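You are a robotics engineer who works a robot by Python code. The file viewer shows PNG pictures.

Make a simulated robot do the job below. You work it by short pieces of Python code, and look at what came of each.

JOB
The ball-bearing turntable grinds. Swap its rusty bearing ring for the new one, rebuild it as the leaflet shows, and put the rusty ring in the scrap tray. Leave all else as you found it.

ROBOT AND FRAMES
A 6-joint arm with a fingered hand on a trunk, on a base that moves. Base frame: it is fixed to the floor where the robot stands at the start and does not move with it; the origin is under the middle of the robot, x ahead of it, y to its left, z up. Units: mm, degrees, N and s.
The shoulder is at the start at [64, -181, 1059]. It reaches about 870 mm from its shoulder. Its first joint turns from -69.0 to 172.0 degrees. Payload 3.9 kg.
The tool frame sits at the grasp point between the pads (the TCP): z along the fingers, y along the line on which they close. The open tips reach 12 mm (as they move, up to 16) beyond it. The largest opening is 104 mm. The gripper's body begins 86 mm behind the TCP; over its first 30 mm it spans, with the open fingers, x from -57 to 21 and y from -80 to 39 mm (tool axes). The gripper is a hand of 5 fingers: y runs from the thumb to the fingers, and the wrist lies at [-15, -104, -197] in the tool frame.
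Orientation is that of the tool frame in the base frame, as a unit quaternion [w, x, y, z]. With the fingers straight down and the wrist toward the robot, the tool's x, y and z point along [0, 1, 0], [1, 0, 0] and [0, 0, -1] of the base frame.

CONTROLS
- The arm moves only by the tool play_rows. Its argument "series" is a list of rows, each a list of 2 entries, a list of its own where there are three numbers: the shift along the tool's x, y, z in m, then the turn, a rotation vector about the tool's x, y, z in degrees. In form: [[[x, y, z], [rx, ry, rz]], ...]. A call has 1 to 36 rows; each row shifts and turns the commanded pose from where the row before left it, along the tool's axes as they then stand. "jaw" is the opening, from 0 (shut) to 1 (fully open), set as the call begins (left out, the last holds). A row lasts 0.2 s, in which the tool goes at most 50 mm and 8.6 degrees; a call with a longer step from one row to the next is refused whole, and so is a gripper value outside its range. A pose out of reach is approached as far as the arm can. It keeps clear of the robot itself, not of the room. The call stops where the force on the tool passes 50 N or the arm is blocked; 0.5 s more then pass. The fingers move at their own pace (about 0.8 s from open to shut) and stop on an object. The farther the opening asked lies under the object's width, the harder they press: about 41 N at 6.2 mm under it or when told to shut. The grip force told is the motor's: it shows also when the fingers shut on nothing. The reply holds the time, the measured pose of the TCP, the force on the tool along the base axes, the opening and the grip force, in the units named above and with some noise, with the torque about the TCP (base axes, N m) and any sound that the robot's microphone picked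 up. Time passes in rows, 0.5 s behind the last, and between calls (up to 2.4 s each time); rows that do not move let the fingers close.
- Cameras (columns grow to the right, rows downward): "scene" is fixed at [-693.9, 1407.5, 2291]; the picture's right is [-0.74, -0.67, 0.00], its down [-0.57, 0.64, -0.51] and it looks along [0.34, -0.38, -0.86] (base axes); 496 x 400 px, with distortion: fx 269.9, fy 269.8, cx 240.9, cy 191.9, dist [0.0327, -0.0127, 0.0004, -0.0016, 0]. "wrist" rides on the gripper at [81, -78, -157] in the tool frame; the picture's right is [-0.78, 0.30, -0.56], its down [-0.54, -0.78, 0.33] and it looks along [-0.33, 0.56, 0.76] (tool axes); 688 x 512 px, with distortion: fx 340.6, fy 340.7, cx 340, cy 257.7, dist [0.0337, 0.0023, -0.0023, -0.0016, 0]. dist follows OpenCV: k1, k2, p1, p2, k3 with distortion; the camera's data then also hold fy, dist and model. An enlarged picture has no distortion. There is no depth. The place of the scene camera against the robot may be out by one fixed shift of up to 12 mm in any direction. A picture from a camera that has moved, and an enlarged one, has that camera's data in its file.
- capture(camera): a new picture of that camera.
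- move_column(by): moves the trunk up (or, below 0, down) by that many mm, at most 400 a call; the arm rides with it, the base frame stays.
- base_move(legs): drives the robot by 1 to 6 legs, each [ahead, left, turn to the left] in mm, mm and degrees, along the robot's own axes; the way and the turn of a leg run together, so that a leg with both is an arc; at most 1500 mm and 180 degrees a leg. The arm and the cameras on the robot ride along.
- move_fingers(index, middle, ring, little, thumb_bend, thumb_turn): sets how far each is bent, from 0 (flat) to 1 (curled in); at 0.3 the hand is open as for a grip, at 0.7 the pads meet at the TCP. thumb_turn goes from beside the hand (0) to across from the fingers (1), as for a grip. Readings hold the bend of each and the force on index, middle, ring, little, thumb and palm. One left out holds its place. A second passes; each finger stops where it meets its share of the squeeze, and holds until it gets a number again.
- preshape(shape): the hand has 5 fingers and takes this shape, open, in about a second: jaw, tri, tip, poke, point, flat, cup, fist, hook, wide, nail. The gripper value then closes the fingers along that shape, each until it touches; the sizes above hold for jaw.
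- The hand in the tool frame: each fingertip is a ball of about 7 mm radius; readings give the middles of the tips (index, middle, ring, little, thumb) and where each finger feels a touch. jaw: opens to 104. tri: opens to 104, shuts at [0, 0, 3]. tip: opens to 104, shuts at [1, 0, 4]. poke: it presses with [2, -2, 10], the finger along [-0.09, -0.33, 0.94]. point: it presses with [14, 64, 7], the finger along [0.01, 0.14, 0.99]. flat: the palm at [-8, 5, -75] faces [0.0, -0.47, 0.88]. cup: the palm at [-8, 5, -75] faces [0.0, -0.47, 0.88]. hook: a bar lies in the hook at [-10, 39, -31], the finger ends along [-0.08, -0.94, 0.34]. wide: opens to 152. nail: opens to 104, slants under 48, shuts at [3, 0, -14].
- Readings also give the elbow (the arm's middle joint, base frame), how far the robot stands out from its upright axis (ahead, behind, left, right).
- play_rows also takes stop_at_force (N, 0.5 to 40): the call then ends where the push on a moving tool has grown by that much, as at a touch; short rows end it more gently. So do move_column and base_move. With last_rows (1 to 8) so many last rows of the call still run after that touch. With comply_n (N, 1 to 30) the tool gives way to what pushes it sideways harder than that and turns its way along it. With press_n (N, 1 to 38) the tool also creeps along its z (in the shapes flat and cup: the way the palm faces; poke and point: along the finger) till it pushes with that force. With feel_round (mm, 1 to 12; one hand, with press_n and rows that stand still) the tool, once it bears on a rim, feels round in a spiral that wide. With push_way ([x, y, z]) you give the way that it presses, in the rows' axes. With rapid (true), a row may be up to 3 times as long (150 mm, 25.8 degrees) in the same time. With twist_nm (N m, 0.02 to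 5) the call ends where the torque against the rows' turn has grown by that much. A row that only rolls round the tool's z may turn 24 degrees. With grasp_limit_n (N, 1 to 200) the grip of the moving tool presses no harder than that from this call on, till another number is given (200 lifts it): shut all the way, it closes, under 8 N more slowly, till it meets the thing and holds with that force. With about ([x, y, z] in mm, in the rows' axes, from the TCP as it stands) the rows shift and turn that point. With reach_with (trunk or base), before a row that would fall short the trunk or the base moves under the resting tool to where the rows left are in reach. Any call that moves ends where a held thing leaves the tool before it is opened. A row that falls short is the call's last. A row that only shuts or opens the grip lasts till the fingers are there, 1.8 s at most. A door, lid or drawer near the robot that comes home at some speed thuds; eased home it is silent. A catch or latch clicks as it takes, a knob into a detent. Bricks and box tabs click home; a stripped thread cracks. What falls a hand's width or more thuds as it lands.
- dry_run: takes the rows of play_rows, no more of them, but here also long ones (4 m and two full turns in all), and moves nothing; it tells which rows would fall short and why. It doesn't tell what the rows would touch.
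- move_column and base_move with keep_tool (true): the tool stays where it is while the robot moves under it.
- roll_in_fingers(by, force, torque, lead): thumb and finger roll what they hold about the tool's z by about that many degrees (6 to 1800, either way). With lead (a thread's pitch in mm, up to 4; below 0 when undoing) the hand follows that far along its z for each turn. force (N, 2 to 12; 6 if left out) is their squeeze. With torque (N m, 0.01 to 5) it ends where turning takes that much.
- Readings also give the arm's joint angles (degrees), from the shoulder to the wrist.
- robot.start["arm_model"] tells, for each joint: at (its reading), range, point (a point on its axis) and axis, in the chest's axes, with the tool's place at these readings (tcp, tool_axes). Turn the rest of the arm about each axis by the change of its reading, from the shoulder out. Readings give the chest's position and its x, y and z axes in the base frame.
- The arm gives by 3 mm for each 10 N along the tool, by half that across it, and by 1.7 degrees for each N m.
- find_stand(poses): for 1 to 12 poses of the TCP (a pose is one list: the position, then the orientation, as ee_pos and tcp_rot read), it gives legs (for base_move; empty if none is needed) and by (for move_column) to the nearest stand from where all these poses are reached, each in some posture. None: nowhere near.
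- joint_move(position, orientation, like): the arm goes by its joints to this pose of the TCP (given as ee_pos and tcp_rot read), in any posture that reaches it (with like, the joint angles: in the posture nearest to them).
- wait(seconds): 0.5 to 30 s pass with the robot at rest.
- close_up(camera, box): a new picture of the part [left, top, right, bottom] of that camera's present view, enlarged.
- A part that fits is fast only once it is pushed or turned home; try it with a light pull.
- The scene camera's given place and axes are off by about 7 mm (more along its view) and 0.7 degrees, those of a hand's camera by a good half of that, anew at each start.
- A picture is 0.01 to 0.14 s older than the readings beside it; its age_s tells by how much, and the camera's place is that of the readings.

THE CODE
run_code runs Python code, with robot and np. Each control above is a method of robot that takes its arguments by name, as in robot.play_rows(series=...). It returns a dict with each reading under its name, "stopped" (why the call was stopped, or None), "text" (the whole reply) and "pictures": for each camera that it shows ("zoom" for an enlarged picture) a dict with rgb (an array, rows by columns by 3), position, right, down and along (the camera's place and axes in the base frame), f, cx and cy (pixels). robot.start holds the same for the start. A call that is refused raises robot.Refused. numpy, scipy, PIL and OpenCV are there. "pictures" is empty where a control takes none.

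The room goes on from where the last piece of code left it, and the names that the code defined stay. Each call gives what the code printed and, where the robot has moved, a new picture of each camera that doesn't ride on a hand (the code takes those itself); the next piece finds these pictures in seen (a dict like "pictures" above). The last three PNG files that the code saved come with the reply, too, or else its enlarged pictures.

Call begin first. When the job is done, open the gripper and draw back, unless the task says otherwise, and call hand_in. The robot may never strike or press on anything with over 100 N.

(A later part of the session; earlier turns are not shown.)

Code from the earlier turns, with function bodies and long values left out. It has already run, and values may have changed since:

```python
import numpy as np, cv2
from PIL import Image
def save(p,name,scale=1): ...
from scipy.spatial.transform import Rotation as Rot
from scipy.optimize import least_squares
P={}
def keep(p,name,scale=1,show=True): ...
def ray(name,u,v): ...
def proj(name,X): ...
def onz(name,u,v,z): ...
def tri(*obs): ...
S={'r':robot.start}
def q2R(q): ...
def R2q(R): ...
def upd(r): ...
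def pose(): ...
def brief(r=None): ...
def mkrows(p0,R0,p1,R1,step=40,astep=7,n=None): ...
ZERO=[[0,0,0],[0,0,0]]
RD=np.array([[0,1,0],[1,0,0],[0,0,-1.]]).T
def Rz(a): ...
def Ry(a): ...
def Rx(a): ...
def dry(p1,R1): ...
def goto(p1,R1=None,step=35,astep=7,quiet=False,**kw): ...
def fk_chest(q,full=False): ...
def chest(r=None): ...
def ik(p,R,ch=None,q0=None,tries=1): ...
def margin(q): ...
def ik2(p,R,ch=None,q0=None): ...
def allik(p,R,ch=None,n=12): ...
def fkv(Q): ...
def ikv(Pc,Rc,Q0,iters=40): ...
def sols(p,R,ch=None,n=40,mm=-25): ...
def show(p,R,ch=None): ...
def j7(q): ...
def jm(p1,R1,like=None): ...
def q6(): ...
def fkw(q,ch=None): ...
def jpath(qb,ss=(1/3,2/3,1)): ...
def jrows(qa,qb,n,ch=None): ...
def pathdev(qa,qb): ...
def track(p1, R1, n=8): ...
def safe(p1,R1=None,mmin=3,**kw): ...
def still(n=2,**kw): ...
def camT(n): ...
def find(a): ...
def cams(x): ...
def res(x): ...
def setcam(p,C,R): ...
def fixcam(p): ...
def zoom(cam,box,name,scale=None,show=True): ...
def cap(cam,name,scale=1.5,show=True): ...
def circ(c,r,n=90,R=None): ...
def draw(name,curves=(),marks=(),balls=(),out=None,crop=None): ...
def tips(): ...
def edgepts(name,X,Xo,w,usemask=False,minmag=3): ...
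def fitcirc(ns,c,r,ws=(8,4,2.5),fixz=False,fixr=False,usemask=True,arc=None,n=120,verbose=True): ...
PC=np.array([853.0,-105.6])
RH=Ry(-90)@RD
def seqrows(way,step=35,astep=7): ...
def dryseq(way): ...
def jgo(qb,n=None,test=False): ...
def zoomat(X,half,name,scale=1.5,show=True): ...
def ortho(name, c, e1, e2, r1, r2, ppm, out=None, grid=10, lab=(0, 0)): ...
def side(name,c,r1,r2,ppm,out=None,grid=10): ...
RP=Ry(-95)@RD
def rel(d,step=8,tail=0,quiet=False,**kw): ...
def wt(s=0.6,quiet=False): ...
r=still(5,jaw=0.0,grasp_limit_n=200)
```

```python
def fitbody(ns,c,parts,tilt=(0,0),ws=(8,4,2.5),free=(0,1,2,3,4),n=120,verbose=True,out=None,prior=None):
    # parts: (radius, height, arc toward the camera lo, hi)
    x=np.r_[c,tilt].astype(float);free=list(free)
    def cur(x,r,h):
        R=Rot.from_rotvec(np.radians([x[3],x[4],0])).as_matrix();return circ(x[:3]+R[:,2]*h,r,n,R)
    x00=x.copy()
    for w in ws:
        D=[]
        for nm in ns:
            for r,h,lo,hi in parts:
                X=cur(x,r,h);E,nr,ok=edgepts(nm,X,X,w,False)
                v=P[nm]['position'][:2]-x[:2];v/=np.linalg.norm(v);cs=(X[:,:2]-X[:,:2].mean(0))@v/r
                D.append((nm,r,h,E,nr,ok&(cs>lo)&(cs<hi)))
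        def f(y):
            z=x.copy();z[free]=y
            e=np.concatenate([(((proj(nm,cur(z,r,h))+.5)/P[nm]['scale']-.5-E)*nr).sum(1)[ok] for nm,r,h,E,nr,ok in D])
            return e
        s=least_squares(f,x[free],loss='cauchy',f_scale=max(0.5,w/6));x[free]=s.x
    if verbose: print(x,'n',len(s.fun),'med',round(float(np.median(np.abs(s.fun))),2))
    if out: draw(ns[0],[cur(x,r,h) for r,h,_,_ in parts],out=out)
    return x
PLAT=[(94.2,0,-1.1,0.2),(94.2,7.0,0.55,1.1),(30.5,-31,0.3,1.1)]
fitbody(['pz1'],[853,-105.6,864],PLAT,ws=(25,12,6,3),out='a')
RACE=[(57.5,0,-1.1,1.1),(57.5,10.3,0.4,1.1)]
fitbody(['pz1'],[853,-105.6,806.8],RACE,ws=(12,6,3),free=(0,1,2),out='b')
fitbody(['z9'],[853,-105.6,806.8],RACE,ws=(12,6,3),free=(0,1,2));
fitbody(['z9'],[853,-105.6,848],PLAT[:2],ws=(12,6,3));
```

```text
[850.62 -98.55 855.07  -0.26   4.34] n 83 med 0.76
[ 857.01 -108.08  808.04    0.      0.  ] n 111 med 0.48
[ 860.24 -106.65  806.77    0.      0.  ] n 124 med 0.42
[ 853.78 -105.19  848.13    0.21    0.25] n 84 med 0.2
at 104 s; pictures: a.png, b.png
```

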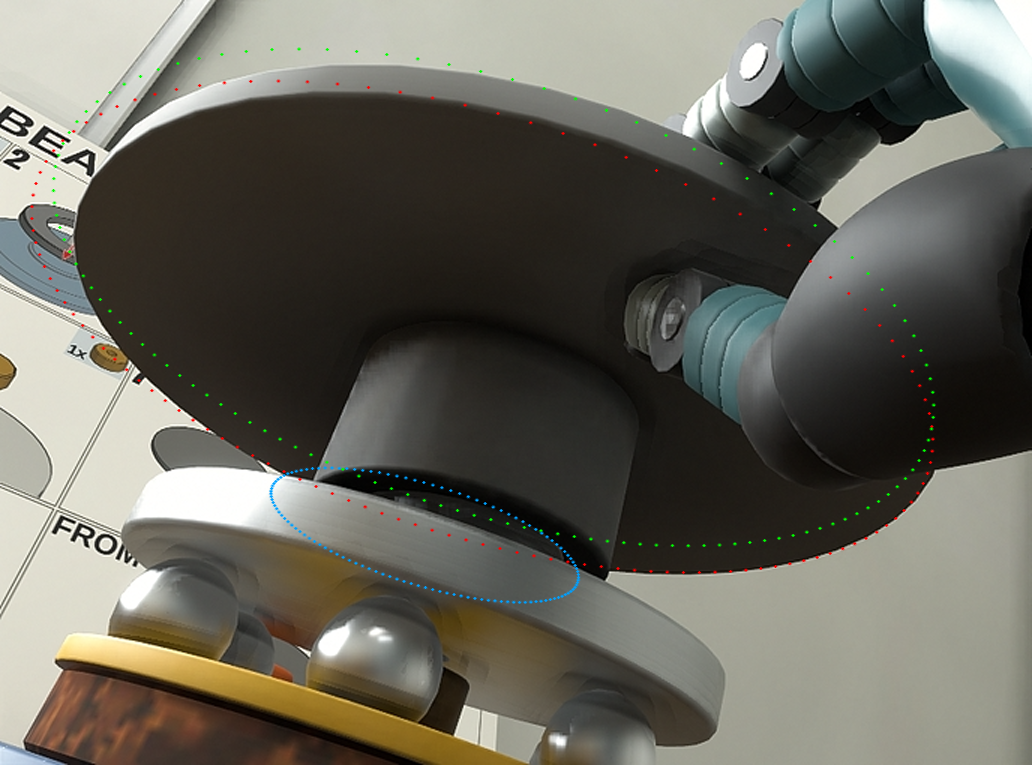

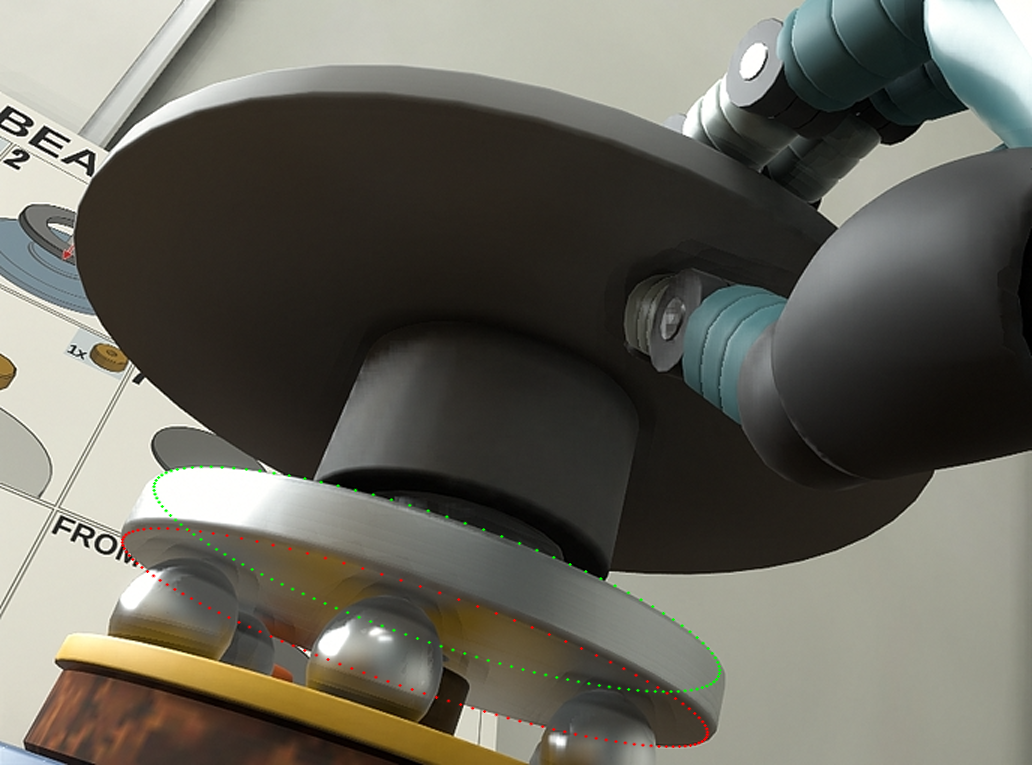

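```python
def fitpts(nm,c,groups,free=(0,1,2,3,4),tilt=(0,0),verbose=True):
    x=np.r_[c,tilt].astype(float);free=list(free)
    def f(y):
        z=x.copy();z[free]=y;R=Rot.from_rotvec(np.radians([z[3],z[4],0])).as_matrix();e=[]
        for r,h,uvs in groups:
            c2=proj(nm,circ(z[:3]+R[:,2]*h,r,360,R));tg=np.roll(c2,-1,0)-np.roll(c2,1,0);nr=np.c_[tg[:,1],-tg[:,0]];nr/=np.linalg.norm(nr,axis=1)[:,None]
            for uv in uvs:
                k=np.linalg.norm(c2-uv,axis=1).argmin();e.append((uv-c2[k])@nr[k])
        return np.array(e)
    s=least_squares(f,x[free]);x[free]=s.x
    if verbose: print(x,'rms',round(float(np.sqrt(np.mean(s.fun**2))),2))
    return x
x1=fitpts('pz1',[853,-105,866],[(94.2,0,[(76,240),(100,320),(150,378),(220,437),(290,475),(620,572),(700,573),(800,560),(880,530),(920,497)]),(94.2,7,[(150,105),(250,75),(370,65),(500,78),(650,118)]),(30.5,-31,[(330,473),(420,469),(520,497),(590,545)])])
x1=fitbody(['pz1'],x1[:3],PLAT,tilt=x1[3:],ws=(4,2.5),out='a')
```

```text
[ 855.03 -105.79  858.5    -0.38    6.12] rms 2.17
[ 855.39 -106.23  858.63   -0.61    6.42] n 129 med 0.32
at 104 s; pictures: a.png
```

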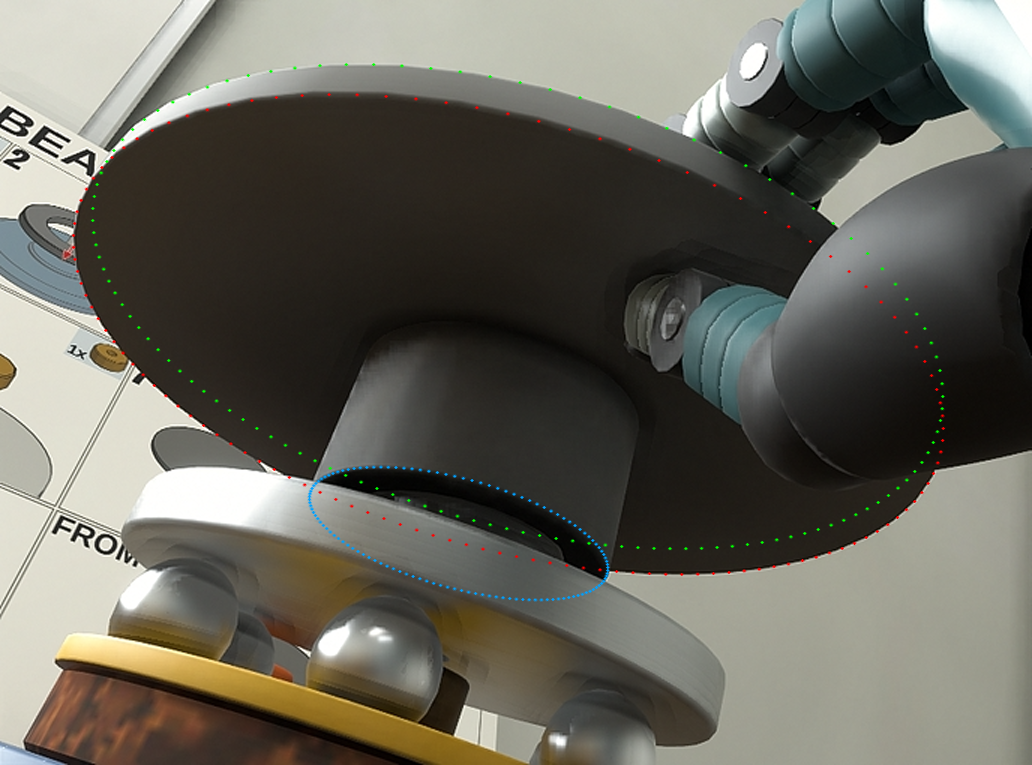

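```python
def platpose(x,out=None):
    zoomat(x[:3],115,'pz',show=False)
    return fitbody(['pz'],x[:3],PLAT,tilt=x[3:],ws=(10,5,2.5),out=out)
rel([2,0,0],step=1);wt()
x1=platpose(x1+[1,0,1,0,-1],'a')
```

```text
t 104.8 pos [790.3, -105.8, 870.4] q [0.522, 0.476, 0.478, 0.522] F [1.6, 0.5, -3.6] T [0.01, 0.1, 0.02] w 0.3 gf 41.1 ff [20.2, 18.5, 0.1, 0.0, 41.4, 0.0]  
t 105.4 pos [790.4, -105.7, 870.6] q [0.522, 0.477, 0.478, 0.521] F [2.1, 0.6, -2.8] T [-0.01, 0.13, 0.01] w 0.3 gf 41.1 ff [20.2, 18.9, 0.1, 0.1, 41.9, 0.0]  
[ 857.61 -106.16  858.56   -1.86    7.5 ] n 131 med 0.32
at 105 s; pictures: scene, a.png
```

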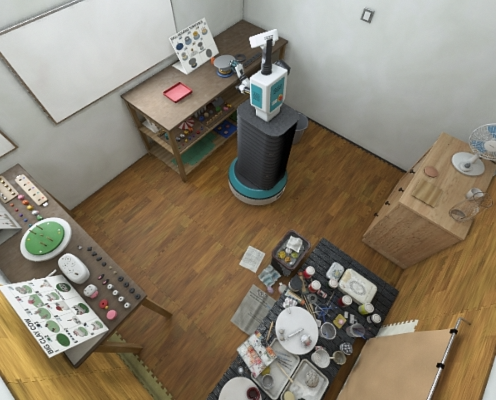

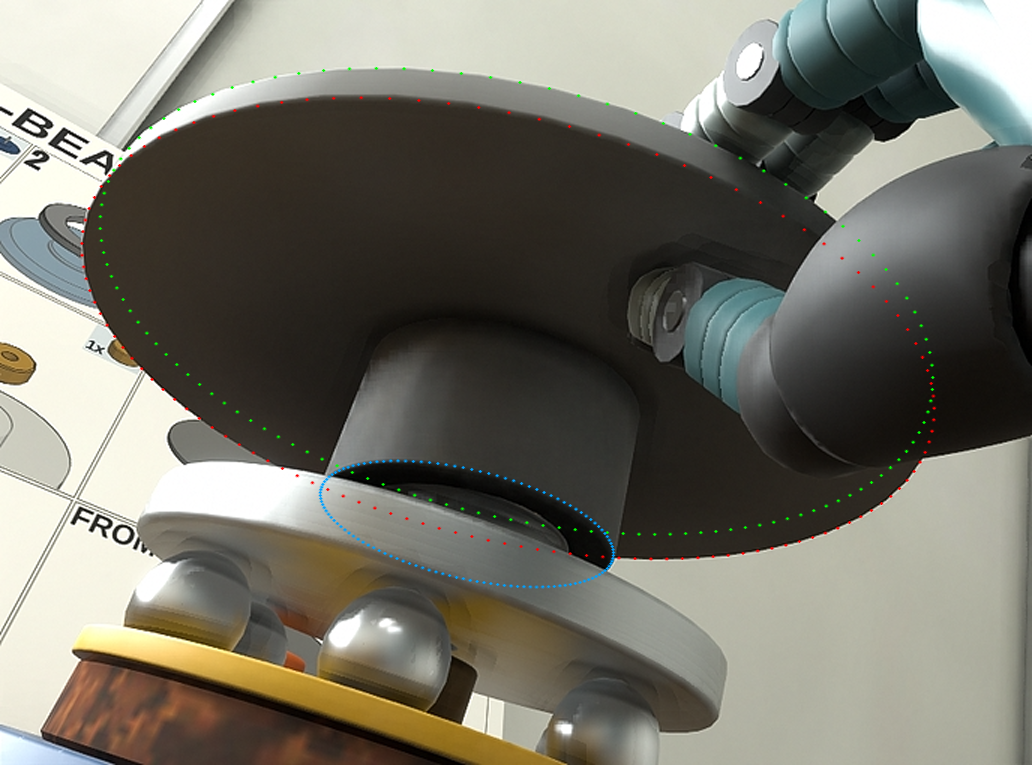

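```python
def turn_about(C,Rw,d=(0,0,0),n=6,quiet=False,**kw):
    p0,R0=pose();p1=np.array(C)+Rw@(p0-np.array(C))+np.array(d);R1=Rw@R0
    t=track(p1,R1);print('track',t)
    if t[0]<3 or t[2]>1: raise RuntimeError('reach')
    r=upd(robot.play_rows(series=mkrows(p0,R0,p1,R1,n=n),**kw))
    if not quiet: brief(r)
    return r
turn_about([853.6,-106.5,828],Ry(-6),d=(0.5,0,2),n=8,stop_at_force=6);wt()
x1=platpose(np.array([855,-106,861,-1,1.5]),'a')
```

```text
track (30, 34, np.float64(0.0), array([31.72,  7.34, 36.45,  2.71, 74.96,  6.08]))
t 107.4 pos [786.8, -107.9, 864.8] q [0.545, 0.449, 0.451, 0.546] F [2.5, 0.3, -2.8] T [0.01, 0.18, 0.0] w 0.3 gf 41.3 ff [20.9, 18.8, 0.0, 0.1, 42.9, 0.0]  
t 108.0 pos [786.6, -107.7, 864.5] q [0.545, 0.449, 0.451, 0.546] F [1.7, 0.1, -2.9] T [0.0, 0.13, 0.0] w 0.3 gf 40.5 ff [20.8, 18.8, 0.0, 0.1, 42.7, 0.1]  
[ 853.44 -107.38  858.49   -0.6     3.51] n 114 med 0.28
at 108 s; pictures: scene, a.png
```

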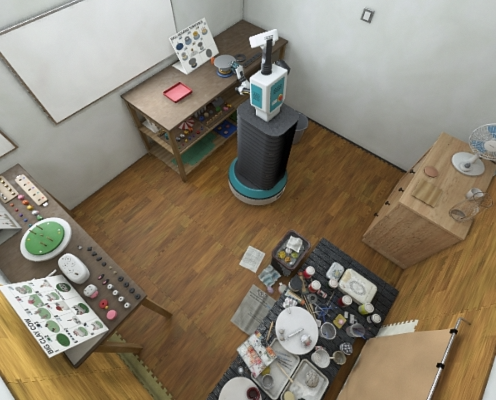

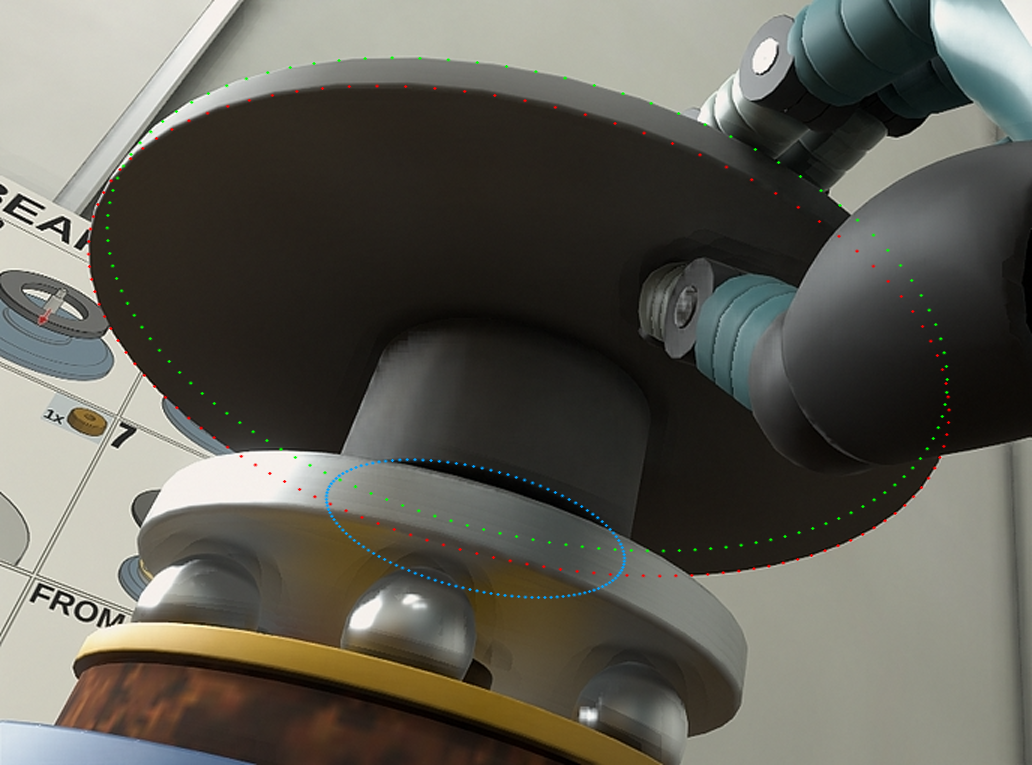

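```python
def mf(r=None):
    r=r or S['r'];return np.array(r.get('mean force') or r['ft_force'],float)
turn_about([853,-106.5,828],Ry(-3),d=(1.5,0,4),n=3,quiet=True);r=still(2);print(r['ee_pos'],mf(),r['ft_torque'])
for i in range(4):
    f=mf()
    if f[2]<-7: break
    r=rel([np.clip(f[0]*0.7,-2,2),np.clip(f[1]*0.5,-1,1),4],step=3,tail=3,quiet=True);print(r['ee_pos'],mf(),r['ft_torque'],r['stopped'])
x1=platpose(np.array([855,-107,875,-1,3]),'a')
```

```text
track (21, 17, np.float64(0.0), array([38.07,  7.22, 23.01,  2.09, 85.01,  6.81]))
[786.1, -107.8, 866.4] [ 0.69  0.36 -2.96] [-0.01, 0.2, 0.04]
[787.4, -105.2, 870.1] [-0.18  0.25 -3.12] [0.05, 0.21, -0.02] None
[785.0, -108.3, 876.1] [-0.02 -0.13 -2.82] [-0.03, 0.24, 0.0] None
[786.5, -106.7, 878.2] [-0.25  0.   -2.61] [-0.01, 0.17, 0.0] None
[787.0, -106.3, 883.0] [-0.1   0.   -2.81] [0.01, 0.2, 0.0] None
[ 852.64 -106.03  876.41   -1.21    3.07] n 136 med 0.33
at 115 s; pictures: scene, a.png
```

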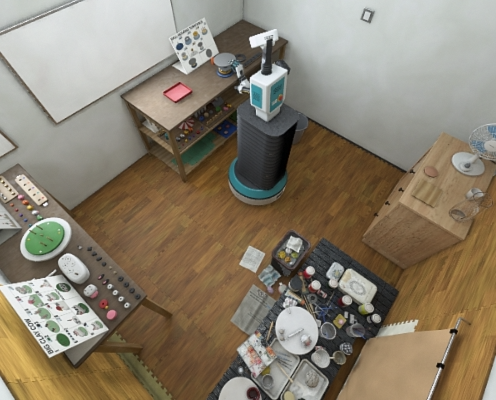

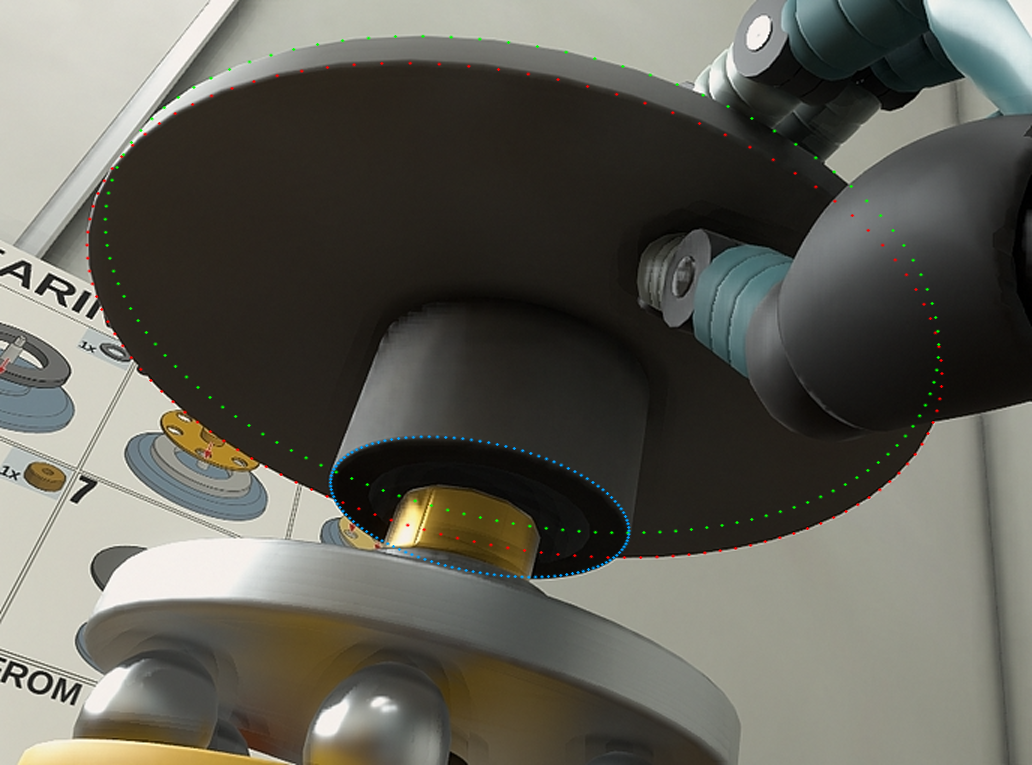

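```python
rel([0,0,25],step=6)
rel([-25,0,0],step=6)
r=upd(robot.base_move(legs=[[0,220,0]]));brief();print(r['robot x, y, heading'])
p,R=pose()
x1=platpose(np.r_[p+[66,0,-7],-1,3],'a')
R5=Ry(-97)@RD
for way in ([([716,p[1],860],R),([714,p[1],815],R5),([714,p[1],790],R5),([670,p[1],790],R5)],):
    for w_ in way: show(*w_)
    dryseq(way)
```

```text
t 116.3 pos [785.7, -105.7, 908.9] q [0.558, 0.434, 0.435, 0.558] F [-0.1, 0.6, -2.9] T [-0.03, 0.2, -0.03] w 0.3 gf 40.9 ff [22.1, 19.7, 0.1, 0.1, 44.9, 0.0]  
t 117.7 pos [759.8, -104.8, 909.6] q [0.558, 0.434, 0.435, 0.558] F [-0.3, -0.2, -3.0] T [-0.03, 0.19, 0.0] w 0.3 gf 40.9 ff [22.6, 19.4, 0.1, 0.1, 44.9, 0.0]  
t 119.5 pos [759.6, 111.8, 907.7] q [0.558, 0.434, 0.433, 0.558] F [-0.1, 0.3, -2.2] T [-0.02, 0.17, -0.01] w 0.3 gf 40.9 ff [22.7, 19.2, 0.1, 0.1, 44.8, 0.0]  
[158.6, 420.2, -0.2]
[826.7  110.85 900.98  -0.34   3.22] n 117 med 0.32
   [17.52  8.2  54.63  5.34 74.16  4.92] m 31 sv 54 elbow [288.08 187.1  851.07]
   [  18.01   21.06   49.98 -166.74  -76.97 -166.29] m -3 sv 56 elbow [286.57 115.35 870.11]
   [16.21  8.04 51.25  4.51 71.55  5.3 ] m 31 sv 50 elbow [280.93 188.01 848.77]
   [  16.67   20.68   47.2  -168.7   -73.96 -165.54] m -5 sv 52 elbow [279.8  117.4  867.15]
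   [21.1   7.45 38.28  3.47 79.65  5.94] m 30 sv 36 elbow [307.66 191.34 857.33]
   [10.47  8.15 53.    5.16 75.52  5.06] m 31 sv 52 elbow [248.81 187.43 841.24]
   [  10.96   20.88   48.44 -167.07  -78.25 -166.03] m -3 sv 54 elbow [249.72 116.38 859.98]
every row is in reach
at 120 s; pictures: scene, a.png
```

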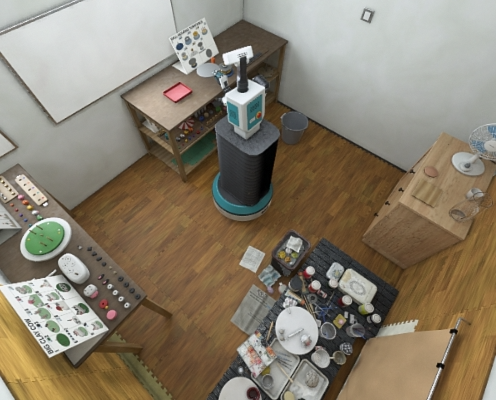

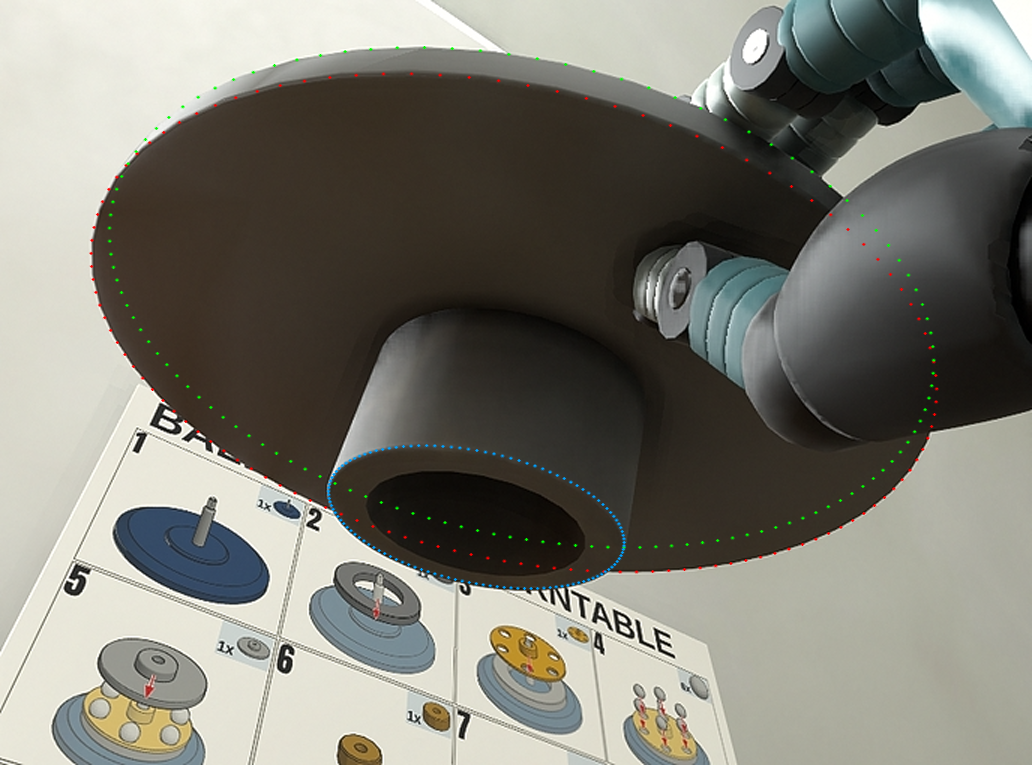

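```python
print('bore',fitbody(['pz'],x1[:3],[(22.5,-31,-1.1,1.1)],tilt=x1[3:],free=(0,1,2),ws=(6,3)))
y=pose()[0][1]
safe([714,y,865],step=10)
safe([712,y,822],Ry(-98)@RD,step=6,astep=1.5,stop_at_force=5);wt()
for i in range(9):
    r=rel([0,0,-4 if i<5 else -2],step=2,tail=3,quiet=True);f=mf();print(r['ee_pos'],f,r['ft_torque'],r['finger forces'])
    if f[2]>-0.8 or np.abs(f[:2]).max()>4: break
zoom('wrist',[100,200,500,500],'a');zoom('scene',[170,50,250,110],'b');
```

```text
[826.12 111.   900.09  -0.34   3.22] n 120 med 0.21
bore [826.12 111.   900.09  -0.34   3.22]
t 121.5 pos [714.3, 112.6, 865.0] q [0.558, 0.433, 0.435, 0.558] F [-0.1, -0.2, -4.1] T [-0.01, 0.19, -0.01] w 0.3 gf 40.6 ff [22.6, 19.4, 0.0, 0.1, 45.0, 0.0]  
t 124.3 pos [712.7, 111.4, 823.2] q [0.532, 0.464, 0.463, 0.535] F [0.1, 0.1, -2.4] T [-0.01, 0.19, -0.01] w 0.3 gf 41.0 ff [22.5, 19.5, 0.0, 0.0, 44.8, 0.0]  
t 124.9 pos [712.7, 111.3, 823.2] q [0.532, 0.464, 0.463, 0.535] F [0.0, -0.7, -2.8] T [0.0, 0.18, 0.04] w 0.3 gf 41.1 ff [22.6, 19.3, 0.0, 0.0, 44.7, 0.0]  
[713.7, 112.8, 818.7] [ 0.24 -0.03 -2.74] [-0.04, 0.17, 0.03] [22.5, 19.4, 0.1, 0.1, 44.8, 0.0]
[712.7, 112.7, 813.9] [-0.23  0.34 -2.85] [0.03, 0.19, -0.04] [22.5, 20.7, 0.0, 0.1, 46.2, 0.0]
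[712.1, 111.8, 812.1] [-0.03 -0.24 -2.56] [-0.01, 0.18, 0.02] [22.5, 20.8, 0.1, 0.1, 46.2, 0.1]
[713.3, 112.4, 806.0] [-0.63  0.14 -2.02] [0.03, 0.11, -0.02] [22.2, 20.8, 0.0, 0.0, 44.8, 0.0]
[712.5, 112.1, 801.9] [-0.08 -0.13 -1.49] [0.04, 0.07, -0.01] [22.0, 20.4, 0.0, 0.0, 44.0, 0.0]
[711.7, 111.1, 800.0] [-0.41  0.18 -1.34] [0.01, 0.06, -0.01] [22.0, 20.2, 0.1, 0.0, 43.7, 0.0]
[712.4, 112.5, 798.8] [-0.09 -0.13 -1.44] [0.05, 0.08, 0.04] [21.9, 20.0, 0.1, 0.0, 43.3, 0.0]
[712.4, 112.0, 797.0] [-0.53  0.31 -0.85] [-0.02, 0.05, 0.0] [22.6, 19.0, 0.0, 0.0, 42.7, 0.0]
[712.2, 112.3, 796.6] [-0.63 -0.47  1.46] [0.01, 0.02, -0.01] [23.7, 20.0, 0.1, 0.0, 41.2, 0.0]
at 134 s; pictures: scene, a.png, b.png
```

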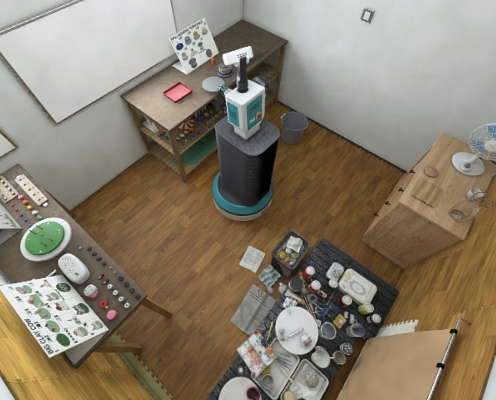

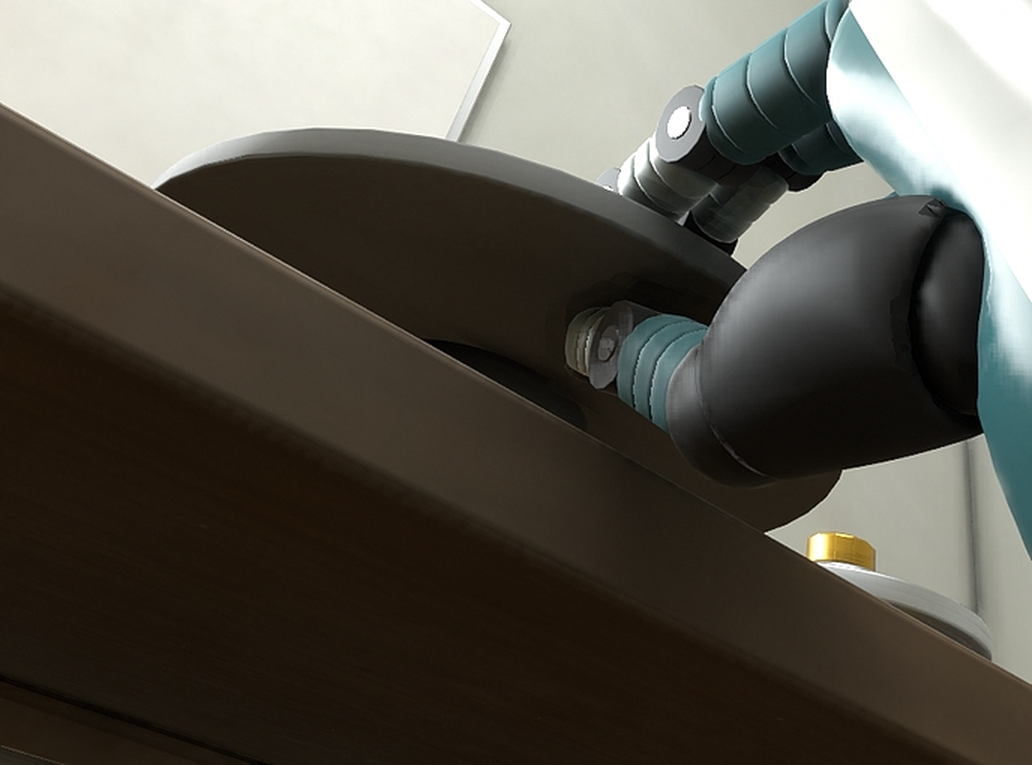

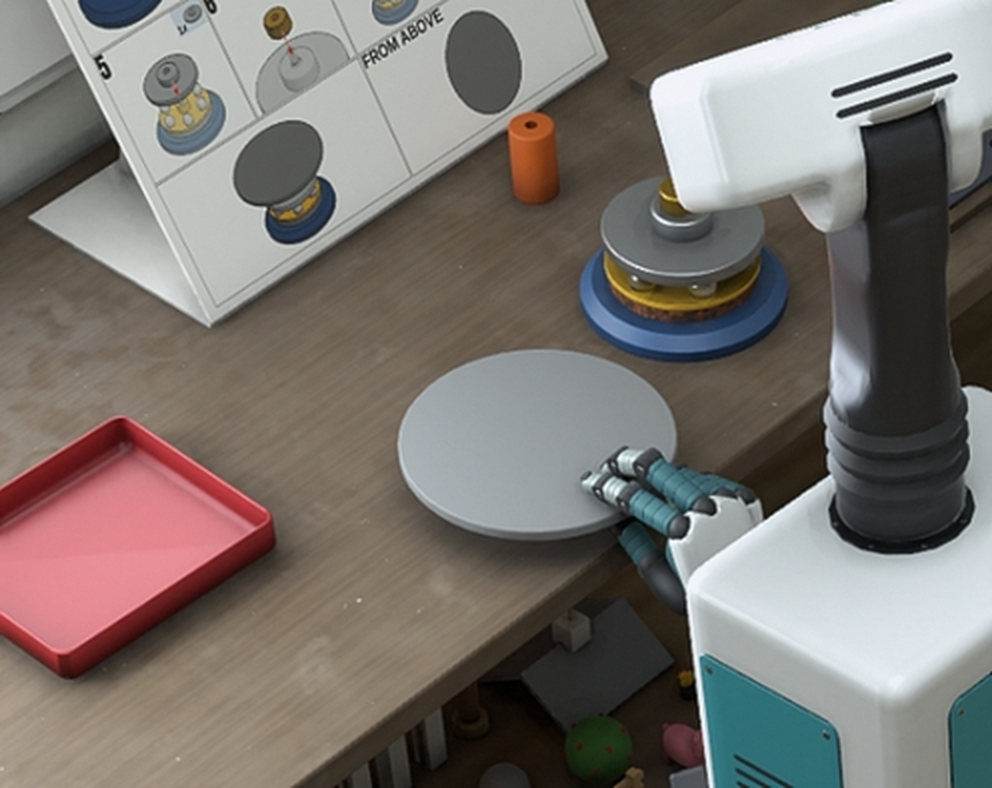

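```python
rel([0,0,0.7],step=1,tail=2)
PLAT_GRASP=pose();print(PLAT_GRASP[0],S['r']['robot x, y, heading'],S['r']['chest position'],q6())
r=still(5,jaw=0.22);brief()
rel([-50,0,0],step=6,stop_at_force=4)
rel([0,0,60],step=15,stop_at_force=6)
dryseq([([720,112,900],Ry(-92)@RD),([760,186,980],RH)])
```

```text
t 134.8 pos [712.2, 112.3, 796.6] q [0.534, 0.464, 0.464, 0.534] F [-0.8, 0.1, 2.9] T [-0.03, 0.01, 0.0] w 0.3 gf 41.2 ff [24.1, 19.3, 0.0, 0.0, 40.7, 0.1]  
[712.2 112.3 796.6] [158.6, 420.4, -0.2] [150.4, 415.3, 1167.9] [20.   7.6 40.9  3.7 79.1  5.8]
t 137.2 pos [713.4, 112.8, 799.8] q [0.533, 0.462, 0.465, 0.535] F [-1.9, 1.9, 7.8] T [0.05, 0.18, -0.01] w 20.8 gf 0.1 ff [0.0, 0.0, 0.0, 0.0, 7.8, 0.1]  
t 140.2 pos [664.0, 112.8, 794.1] q [0.533, 0.463, 0.465, 0.534] F [1.0, 0.8, 0.2] T [0.02, 0.0, 0.05] w 22.6 gf 0.2 ff [0.0, 0.0, 0.0, 0.0, 0.0, 0.0]  
t 143.0 pos [663.2, 111.9, 856.6] q [0.533, 0.463, 0.465, 0.534] F [-0.1, 0.8, 0.5] T [0.01, 0.02, -0.01] w 22.6 gf 0.1 ff [0.0, 0.1, 0.0, 0.0, 0.1, 0.1]  
every row is in reach
at 143 s; pictures: scene
```

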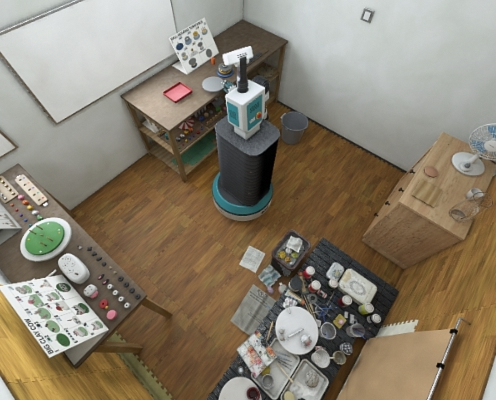

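```python
safe([690,112,910],Ry(-92)@RD);still(2);cap('wrist','a')
jgo([17,0,90,0,25,0]);jgo([17,0,90,0,25,0])
jgo([24,0,112,0,-45,0],test=True)
```

```text
t 143.9 pos [689.6, 110.8, 908.7] q [0.507, 0.493, 0.492, 0.507] F [-0.3, 0.0, -0.1] T [0.03, 0.0, -0.02] w 22.6 gf 0.0 ff [0.0, 0.0, 0.0, 0.0, 0.0, 0.1]  
to [786.64 188.44 984.07] 6 every row is in reach
t 146.1 pos [787.9, 187.7, 981.6] q [0.502, 0.502, 0.498, 0.498] F [1.2, -0.2, 0.5] T [0.0, 0.01, -0.03] w 22.6 gf 0.0 ff [0.1, 0.0, 0.1, 0.1, 0.1, 0.0]  
[17.  -0.1 90.1  0.5 25.2 -0.8] [286.2, 239.5, 845.9]
to [786.76 190.68 983.47] 2 every row is in reach
t 146.7 pos [787.6, 185.4, 980.8] q [0.499, 0.499, 0.5, 0.502] F [-0.2, -0.5, 0.4] T [0.0, 0.01, -0.01] w 22.6 gf 0.0 ff [0.0, 0.0, 0.0, 0.0, 0.1, 0.0]  
[17.   0.2 89.6 -0.2 25.6  0.4] [286.8, 235.8, 846.3]
to [790.51 190.69 985.13] 11 every row is in reach
at 147 s; pictures: scene, a.png
```

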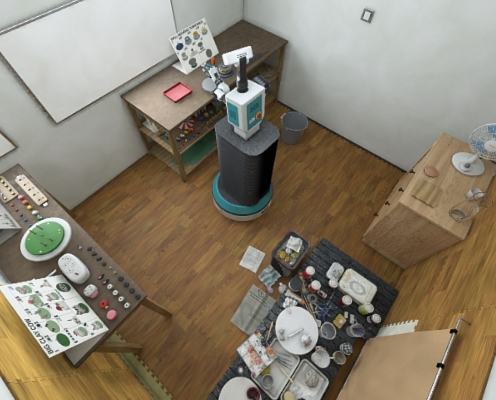

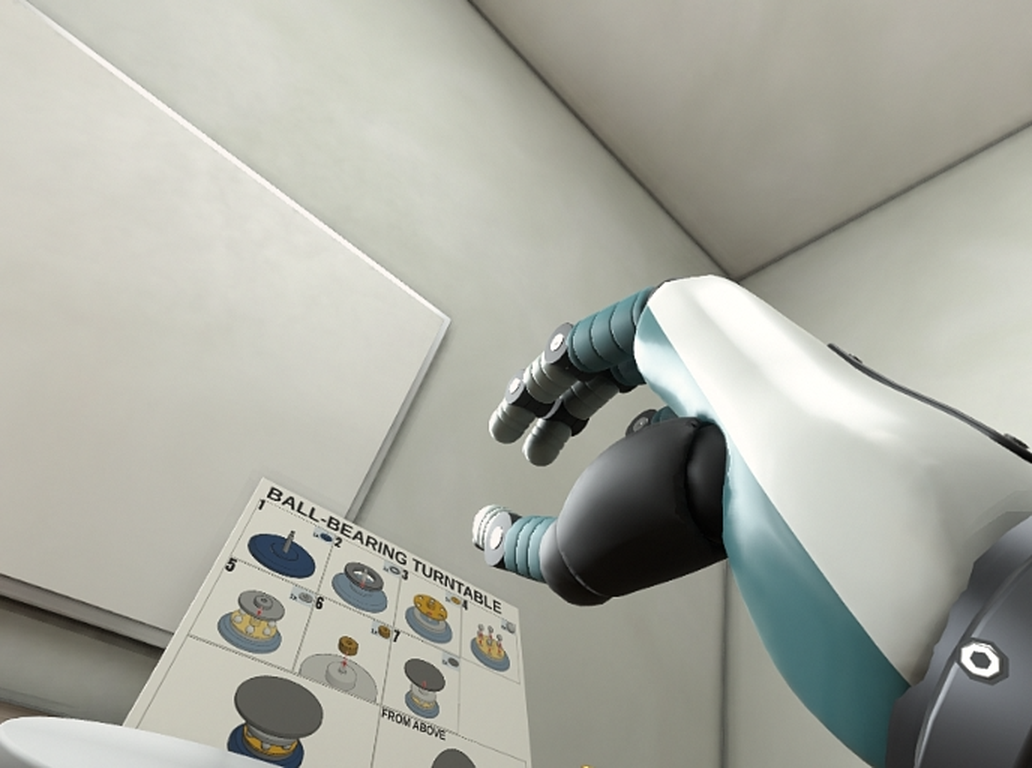

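```python
jgo([24,0,112,0,-45,0])
safe([810,190,960],RD);still(2);cap('wrist','w10')
cp,cR=chest();print(cp)
def bsol(p,R,ch):
    cp,cR=ch;pc=cR.T@(np.array(p,float)-cp);Rc=cR.T@R
    Q,e,m,sv,O=ikv(pc[None],Rc[None],np.array([[48,10,80,10,-85,0.]]),30)
    return Q[0],e[0],m[0],sv[0]
for bx,by in ((200,100),(200,50),(230,50),(230,0),(260,50)):
    ch=(np.array([bx-3,by-4,cp[2]]),cR);print('base',bx,by)
    for nm,p in (('post',[853,-106,840]),('posthi',[853,-106,920]),('ballR',[853,-148,798]),('h1',[788.5,-298,779]),('h6',[797,-507,779]),('ring',[881,-334,775]),('park',[900,-440,790]),('park2',[930,-230,790])):
        s=''
        for yaw in (-45,-30,-15,0,15,30,45,60):
            q,e,m,sv=bsol(p,Rz(yaw)@RD,ch);s+=f' {yaw}:({m:3.0f},{sv:3.0f})' if e<1 else f' {yaw}:(   -   )'
        print(f'{nm:7s}',s)
```

```text
to [790.51 190.69 985.13] 11 every row is in reach
t 149.3 pos [791.8, 187.3, 983.3] q [0.287, 0.647, 0.644, 0.29] F [0.0, 0.9, 0.1] T [0.03, 0.03, 0.01] w 22.6 gf 0.0 ff [0.2, 0.0, 0.2, 0.0, 0.1, 0.0]  
[ 24.3   0.  111.9   0.  -45.7   0.3] [322.1, 235.7, 862.1]
t 151.2 pos [809.9, 189.1, 960.5] q [-0.001, 0.706, 0.708, 0.002] F [0.3, 0.1, 0.6] T [-0.01, -0.01, 0.0] w 22.6 gf 0.1 ff [0.0, 0.0, 0.0, 0.0, 0.0, 0.1]  
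[ 152.8  415.  1168. ]
base 200 100
post     -45:( 12, 96) -30:( 14,104) -15:( 16,108) 0:( 20,111) 15:( 24,111) 30:( 27,100) 45:( 27, 84) 60:( 23, 64)
posthi   -45:( 11,101) -30:( 13,109) -15:( 16,113) 0:( 20,112) 15:( 22,111) 30:( 20,103) 45:( 17, 89) 60:( 14, 71)
ballR    -45:( 17, 93) -30:( 19,100) -15:( 22,105) 0:( 25,109) 15:( 29,102) 30:( 32, 89) 45:( 33, 70) 60:( 29, 45)
h1       -45:( 36,104) -30:( 40,104) -15:( 43,103) 0:( 43,100) 15:( 42, 89) 30:( 38, 76) 45:( 31, 60) 60:( 25, 35)
h6       -45:( 32, 37) -30:( 32, 32) -15:( 16,  2) 0:(   -   ) 15:(   -   ) 30:(   -   ) 45:(   -   ) 60:(   -   )
ring     -45:( 31, 43) -30:( 37, 52) -15:( 38, 49) 0:( 32, 32) 15:(   -   ) 30:(   -   ) 45:(   -   ) 60:(   -   )
park     -45:(   -   ) -30:(   -   ) -15:(   -   ) 0:(   -   ) 15:(   -   ) 30:(   -   ) 45:(   -   ) 60:(   -   )
park2    -45:(   -   ) -30:( 20, 26) -15:( 26, 32) 0:( 22, 19) 15:(   -   ) 30:(   -   ) 45:(   -   ) 60:(   -   )
base 200 50
post     -45:(  6, 91) -30:(  8,101) -15:( 10,106) 0:( 13,110) 15:( 17,112) 30:( 20,104) 45:( 23, 91) 60:( 23, 72)
posthi   -45:(  5, 96) -30:(  7,106) -15:(  9,113) 0:( 13,112) 15:( 16,112) 30:( 20,108) 45:( 17, 95) 60:( 14, 79)
ballR    -45:( 11, 90) -30:( 13, 98) -15:( 16,103) 0:( 19,108) 15:( 22,108) 30:( 26, 96) 45:( 28, 80) 60:( 28, 58)
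h1       -45:( 29,106) -30:( 33,105) -15:( 37,104) 0:( 40,103) 15:( 39,101) 30:( 36, 89) 45:( 31, 75) 60:( 24, 58)
h6       -45:( 50, 67) -30:( 52, 65) -15:( 50, 56) 0:( 41, 38) 15:(   -   ) 30:(   -   ) 45:(   -   ) 60:(   -   )
ring     -45:( 31, 59) -30:( 34, 69) -15:( 37, 69) 0:( 39, 59) 15:( 37, 39) 30:(   -   ) 45:(   -   ) 60:(   -   )
park     -45:(   -   ) -30:(   -   ) -15:(   -   ) 0:(   -   ) 15:(   -   ) 30:(   -   ) 45:(   -   ) 60:(   -   )
park2    -45:(  4,  3) -30:( 23, 39) -15:( 25, 47) 0:( 28, 42) 15:( 23, 18) 30:(   -   ) 45:(   -   ) 60:(   -   )
base 230 50
post     -45:(  4,102) -30:(  6,107) -15:(  8,107) 0:( 12,107) 15:( 16,108) 30:( 20,109) 45:( 23,106) 60:( 18, 91)
posthi   -45:(  4,105) -30:(  5,111) -15:(  8,108) 0:( 11,105) 15:( 16,104) 30:( 16,104) 45:( 13,108) 60:(  9, 95)
ballR    -45:( 10,101) -30:( 12,104) -15:( 15,106) 0:( 18,107) 15:( 22,109) 30:( 26,109) 45:( 28, 97) 60:( 23, 79)
h1       -45:( 30,105) -30:( 34,102) -15:( 38, 99) 0:( 39, 97) 15:( 39, 95) 30:( 36, 93) 45:( 30, 84) 60:( 23, 72)
h6       -45:( 48, 81) -30:( 52, 77) -15:( 53, 68) 0:( 52, 55) 15:( 43, 35) 30:(   -   ) 45:(   -   ) 60:(   -   )
ring     -45:( 32, 83) -30:( 35, 90) -15:( 38, 91) 0:( 41, 81) 15:( 44, 66) 30:( 44, 44) 45:(   -   ) 60:(   -   )
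park     -45:( 27, 35) -30:( 33, 41) -15:( 31, 33) 0:(   -   ) 15:(   -   ) 30:(   -   ) 45:(   -   ) 60:(   -   )
park2    -45:( 21, 59) -30:( 23, 72) -15:( 26, 79) 0:( 28, 76) 15:( 31, 63) 30:( 34, 39) 45:(   -   ) 60:(   -   )
base 230 0
post     -45:( -1, 95) -30:( -0,104) -15:(  2,105) 0:(  5,106) 15:(  9,108) 30:( 13,109) 45:( 16,107) 60:( 19, 95)
posthi   -45:( -2, 98) -30:( -1,105) -15:(  1,107) 0:(  4,105) 15:(  8,105) 30:( 12,105) 45:( 14,107) 60:( 10,100)
ballR    -45:(  4, 97) -30:(  6,101) -15:(  8,103) 0:( 11,106) 15:( 15,108) 30:( 19,109) 45:( 22,102) 60:( 24, 86)
h1       -45:( 22,106) -30:( 26,103) -15:( 30,100) 0:( 35, 98) 15:( 35, 96) 30:( 33, 97) 45:( 29, 95) 60:( 22, 84)
h6       -45:( 43, 93) -30:( 47, 91) -15:( 50, 84) 0:( 49, 73) 15:( 46, 61) 30:( 39, 42) 45:(   -   ) 60:(   -   )
ring     -45:( 27, 88) -30:( 29, 96) -15:( 32,101) 0:( 36, 95) 15:( 39, 82) 30:( 41, 64) 45:( 38, 37) 60:(   -   )
park     -45:( 37, 58) -30:( 40, 65) -15:( 42, 62) 0:( 42, 49) 15:( 27, 18) 30:(   -   ) 45:(   -   ) 60:(   -   )
park2    -45:( 16, 59) -30:( 18, 74) -15:( 20, 82) 0:( 23, 83) 15:( 26, 73) 30:( 29, 54) 45:( 25, 17) 60:(   -   )
base 260 50
post     -45:(  2,110) -30:(  4,106) -15:(  7,103) 0:( 11,102) 15:( 15,101) 30:( 20,101) 45:( 19,104) 60:( 15,105)
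posthi   -45:(  1,107) -30:(  3,105) -15:(  6,101) 0:( 10, 97) 15:( 15, 94) 30:( 12, 94) 45:(  9, 96) 60:(  5,101)
ballR    -45:(  9,106) -30:( 11,105) -15:( 14,104) 0:( 18,104) 15:( 22,104) 30:( 26,105) 45:( 25,108) 60:( 20, 95)
h1       -45:( 30,101) -30:( 33, 96) -15:( 36, 92) 0:( 38, 89) 15:( 39, 87) 30:( 37, 88) 45:( 31, 85) 60:( 23, 78)
h6       -45:( 46, 86) -30:( 50, 81) -15:( 53, 72) 0:( 52, 63) 15:( 47, 50) 30:( 39, 28) 45:(   -   ) 60:(   -   )
ring     -45:( 33, 97) -30:( 36,103) -15:( 40,104) 0:( 43, 95) 15:( 44, 82) 30:( 40, 66) 45:( 35, 43) 60:(   -   )
park     -45:( 43, 67) -30:( 46, 70) -15:( 49, 63) 0:( 45, 49) 15:( 27, 17) 30:(   -   ) 45:(   -   ) 60:(   -   )
park2    -45:( 21, 82) -30:( 23, 92) -15:( 26, 98) 0:( 29, 97) 15:( 32, 86) 30:( 35, 69) 45:( 36, 45) 60:(   -   )
at 152 s; pictures: scene, w10.png
```

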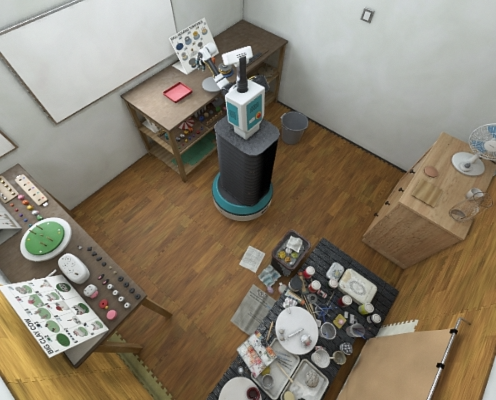

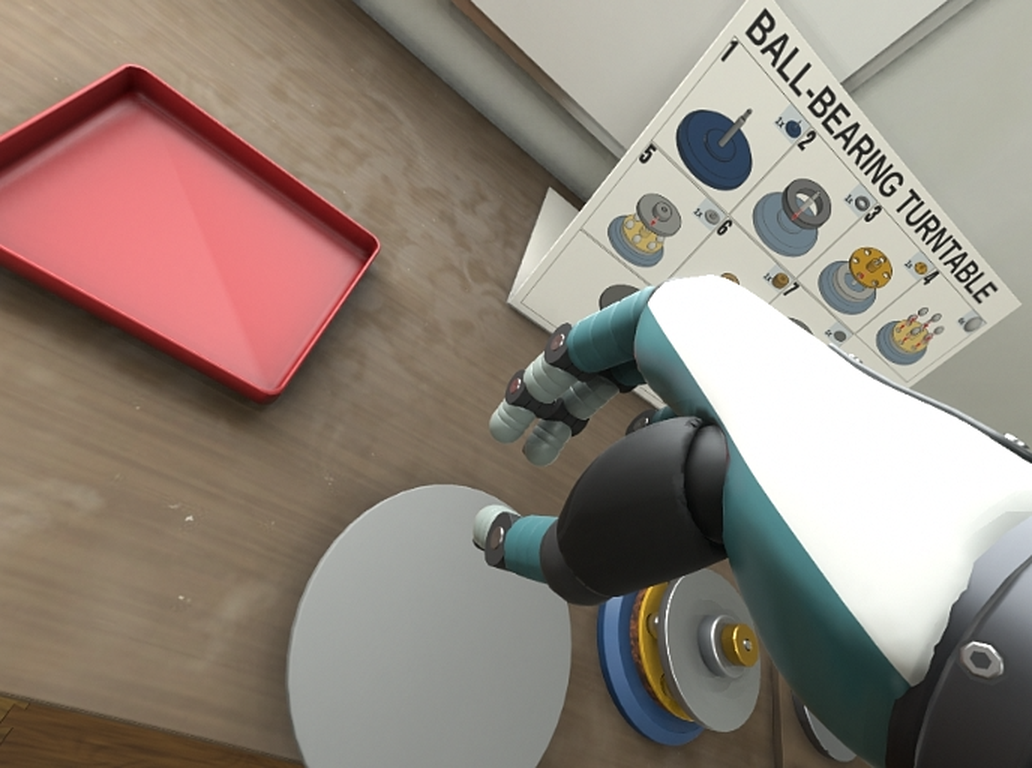

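```python
print([onz('w10',*uv,786) for uv in ((128,66),(380,243),(275,398))])
r=upd(robot.base_move(legs=[[0,-365,0],[85,0,0]]));brief();print(r['robot x, y, heading'],r['chest position'])
r=upd(robot.preshape(shape='tip'));still(4,jaw=0.5)
N=[]
for i,(p1,yaw) in enumerate((([850,-150,915],0),([835,-120,895],30),([850,-170,890],-25),([850,-190,880],15))):
    safe(p1,Rz(yaw)@RD,quiet=True);still(2);zoomat([853,-105.6,825],80,f'n{i}',1,show=False);N.append(f'n{i}');print(S['r']['ee_pos'],S['r']['stopped'])
def sheet(ims,out,cols=2):
    ims=list(ims);h=max(i.shape[0] for i in ims);w=max(i.shape[1] for i in ims)
    ims=[np.pad(i,((0,h-i.shape[0]),(0,w-i.shape[1]),(0,0))) for i in ims]
    while len(ims)%cols: ims.append(ims[0]*0)
    Image.fromarray(np.vstack([np.hstack(ims[i:i+cols]) for i in range(0,len(ims),cols)])).save(out+'.png')
sheet([draw(n,[circ([*PC,846],15,30),circ([*PC,833],22,40),circ([*PC,817.3],57,90)],out=False) for n in N],'a')
```

```text
[array([1012.61,  461.12,  786.  ]), array([1017.03,  278.01,  786.  ]), array([863.07, 276.11, 786.  ])]
t 156.0 pos [895.7, -169.5, 960.6] q [0.001, 0.706, 0.708, 0.003] F [0.7, -0.5, 0.2] T [-0.03, -0.01, -0.01] w 22.6 gf 0.1 ff [0.0, 0.0, 0.0, 0.1, 0.1, 0.0]  
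[241.0, 58.8, 0.0] [236.4, 53.7, 1168.3]
[849.8, -149.9, 914.8] None
[836.2, -120.7, 894.0] None
[849.5, -169.1, 890.7] None
[850.0, -189.9, 881.1] None
at 168 s; pictures: scene, a.png
```

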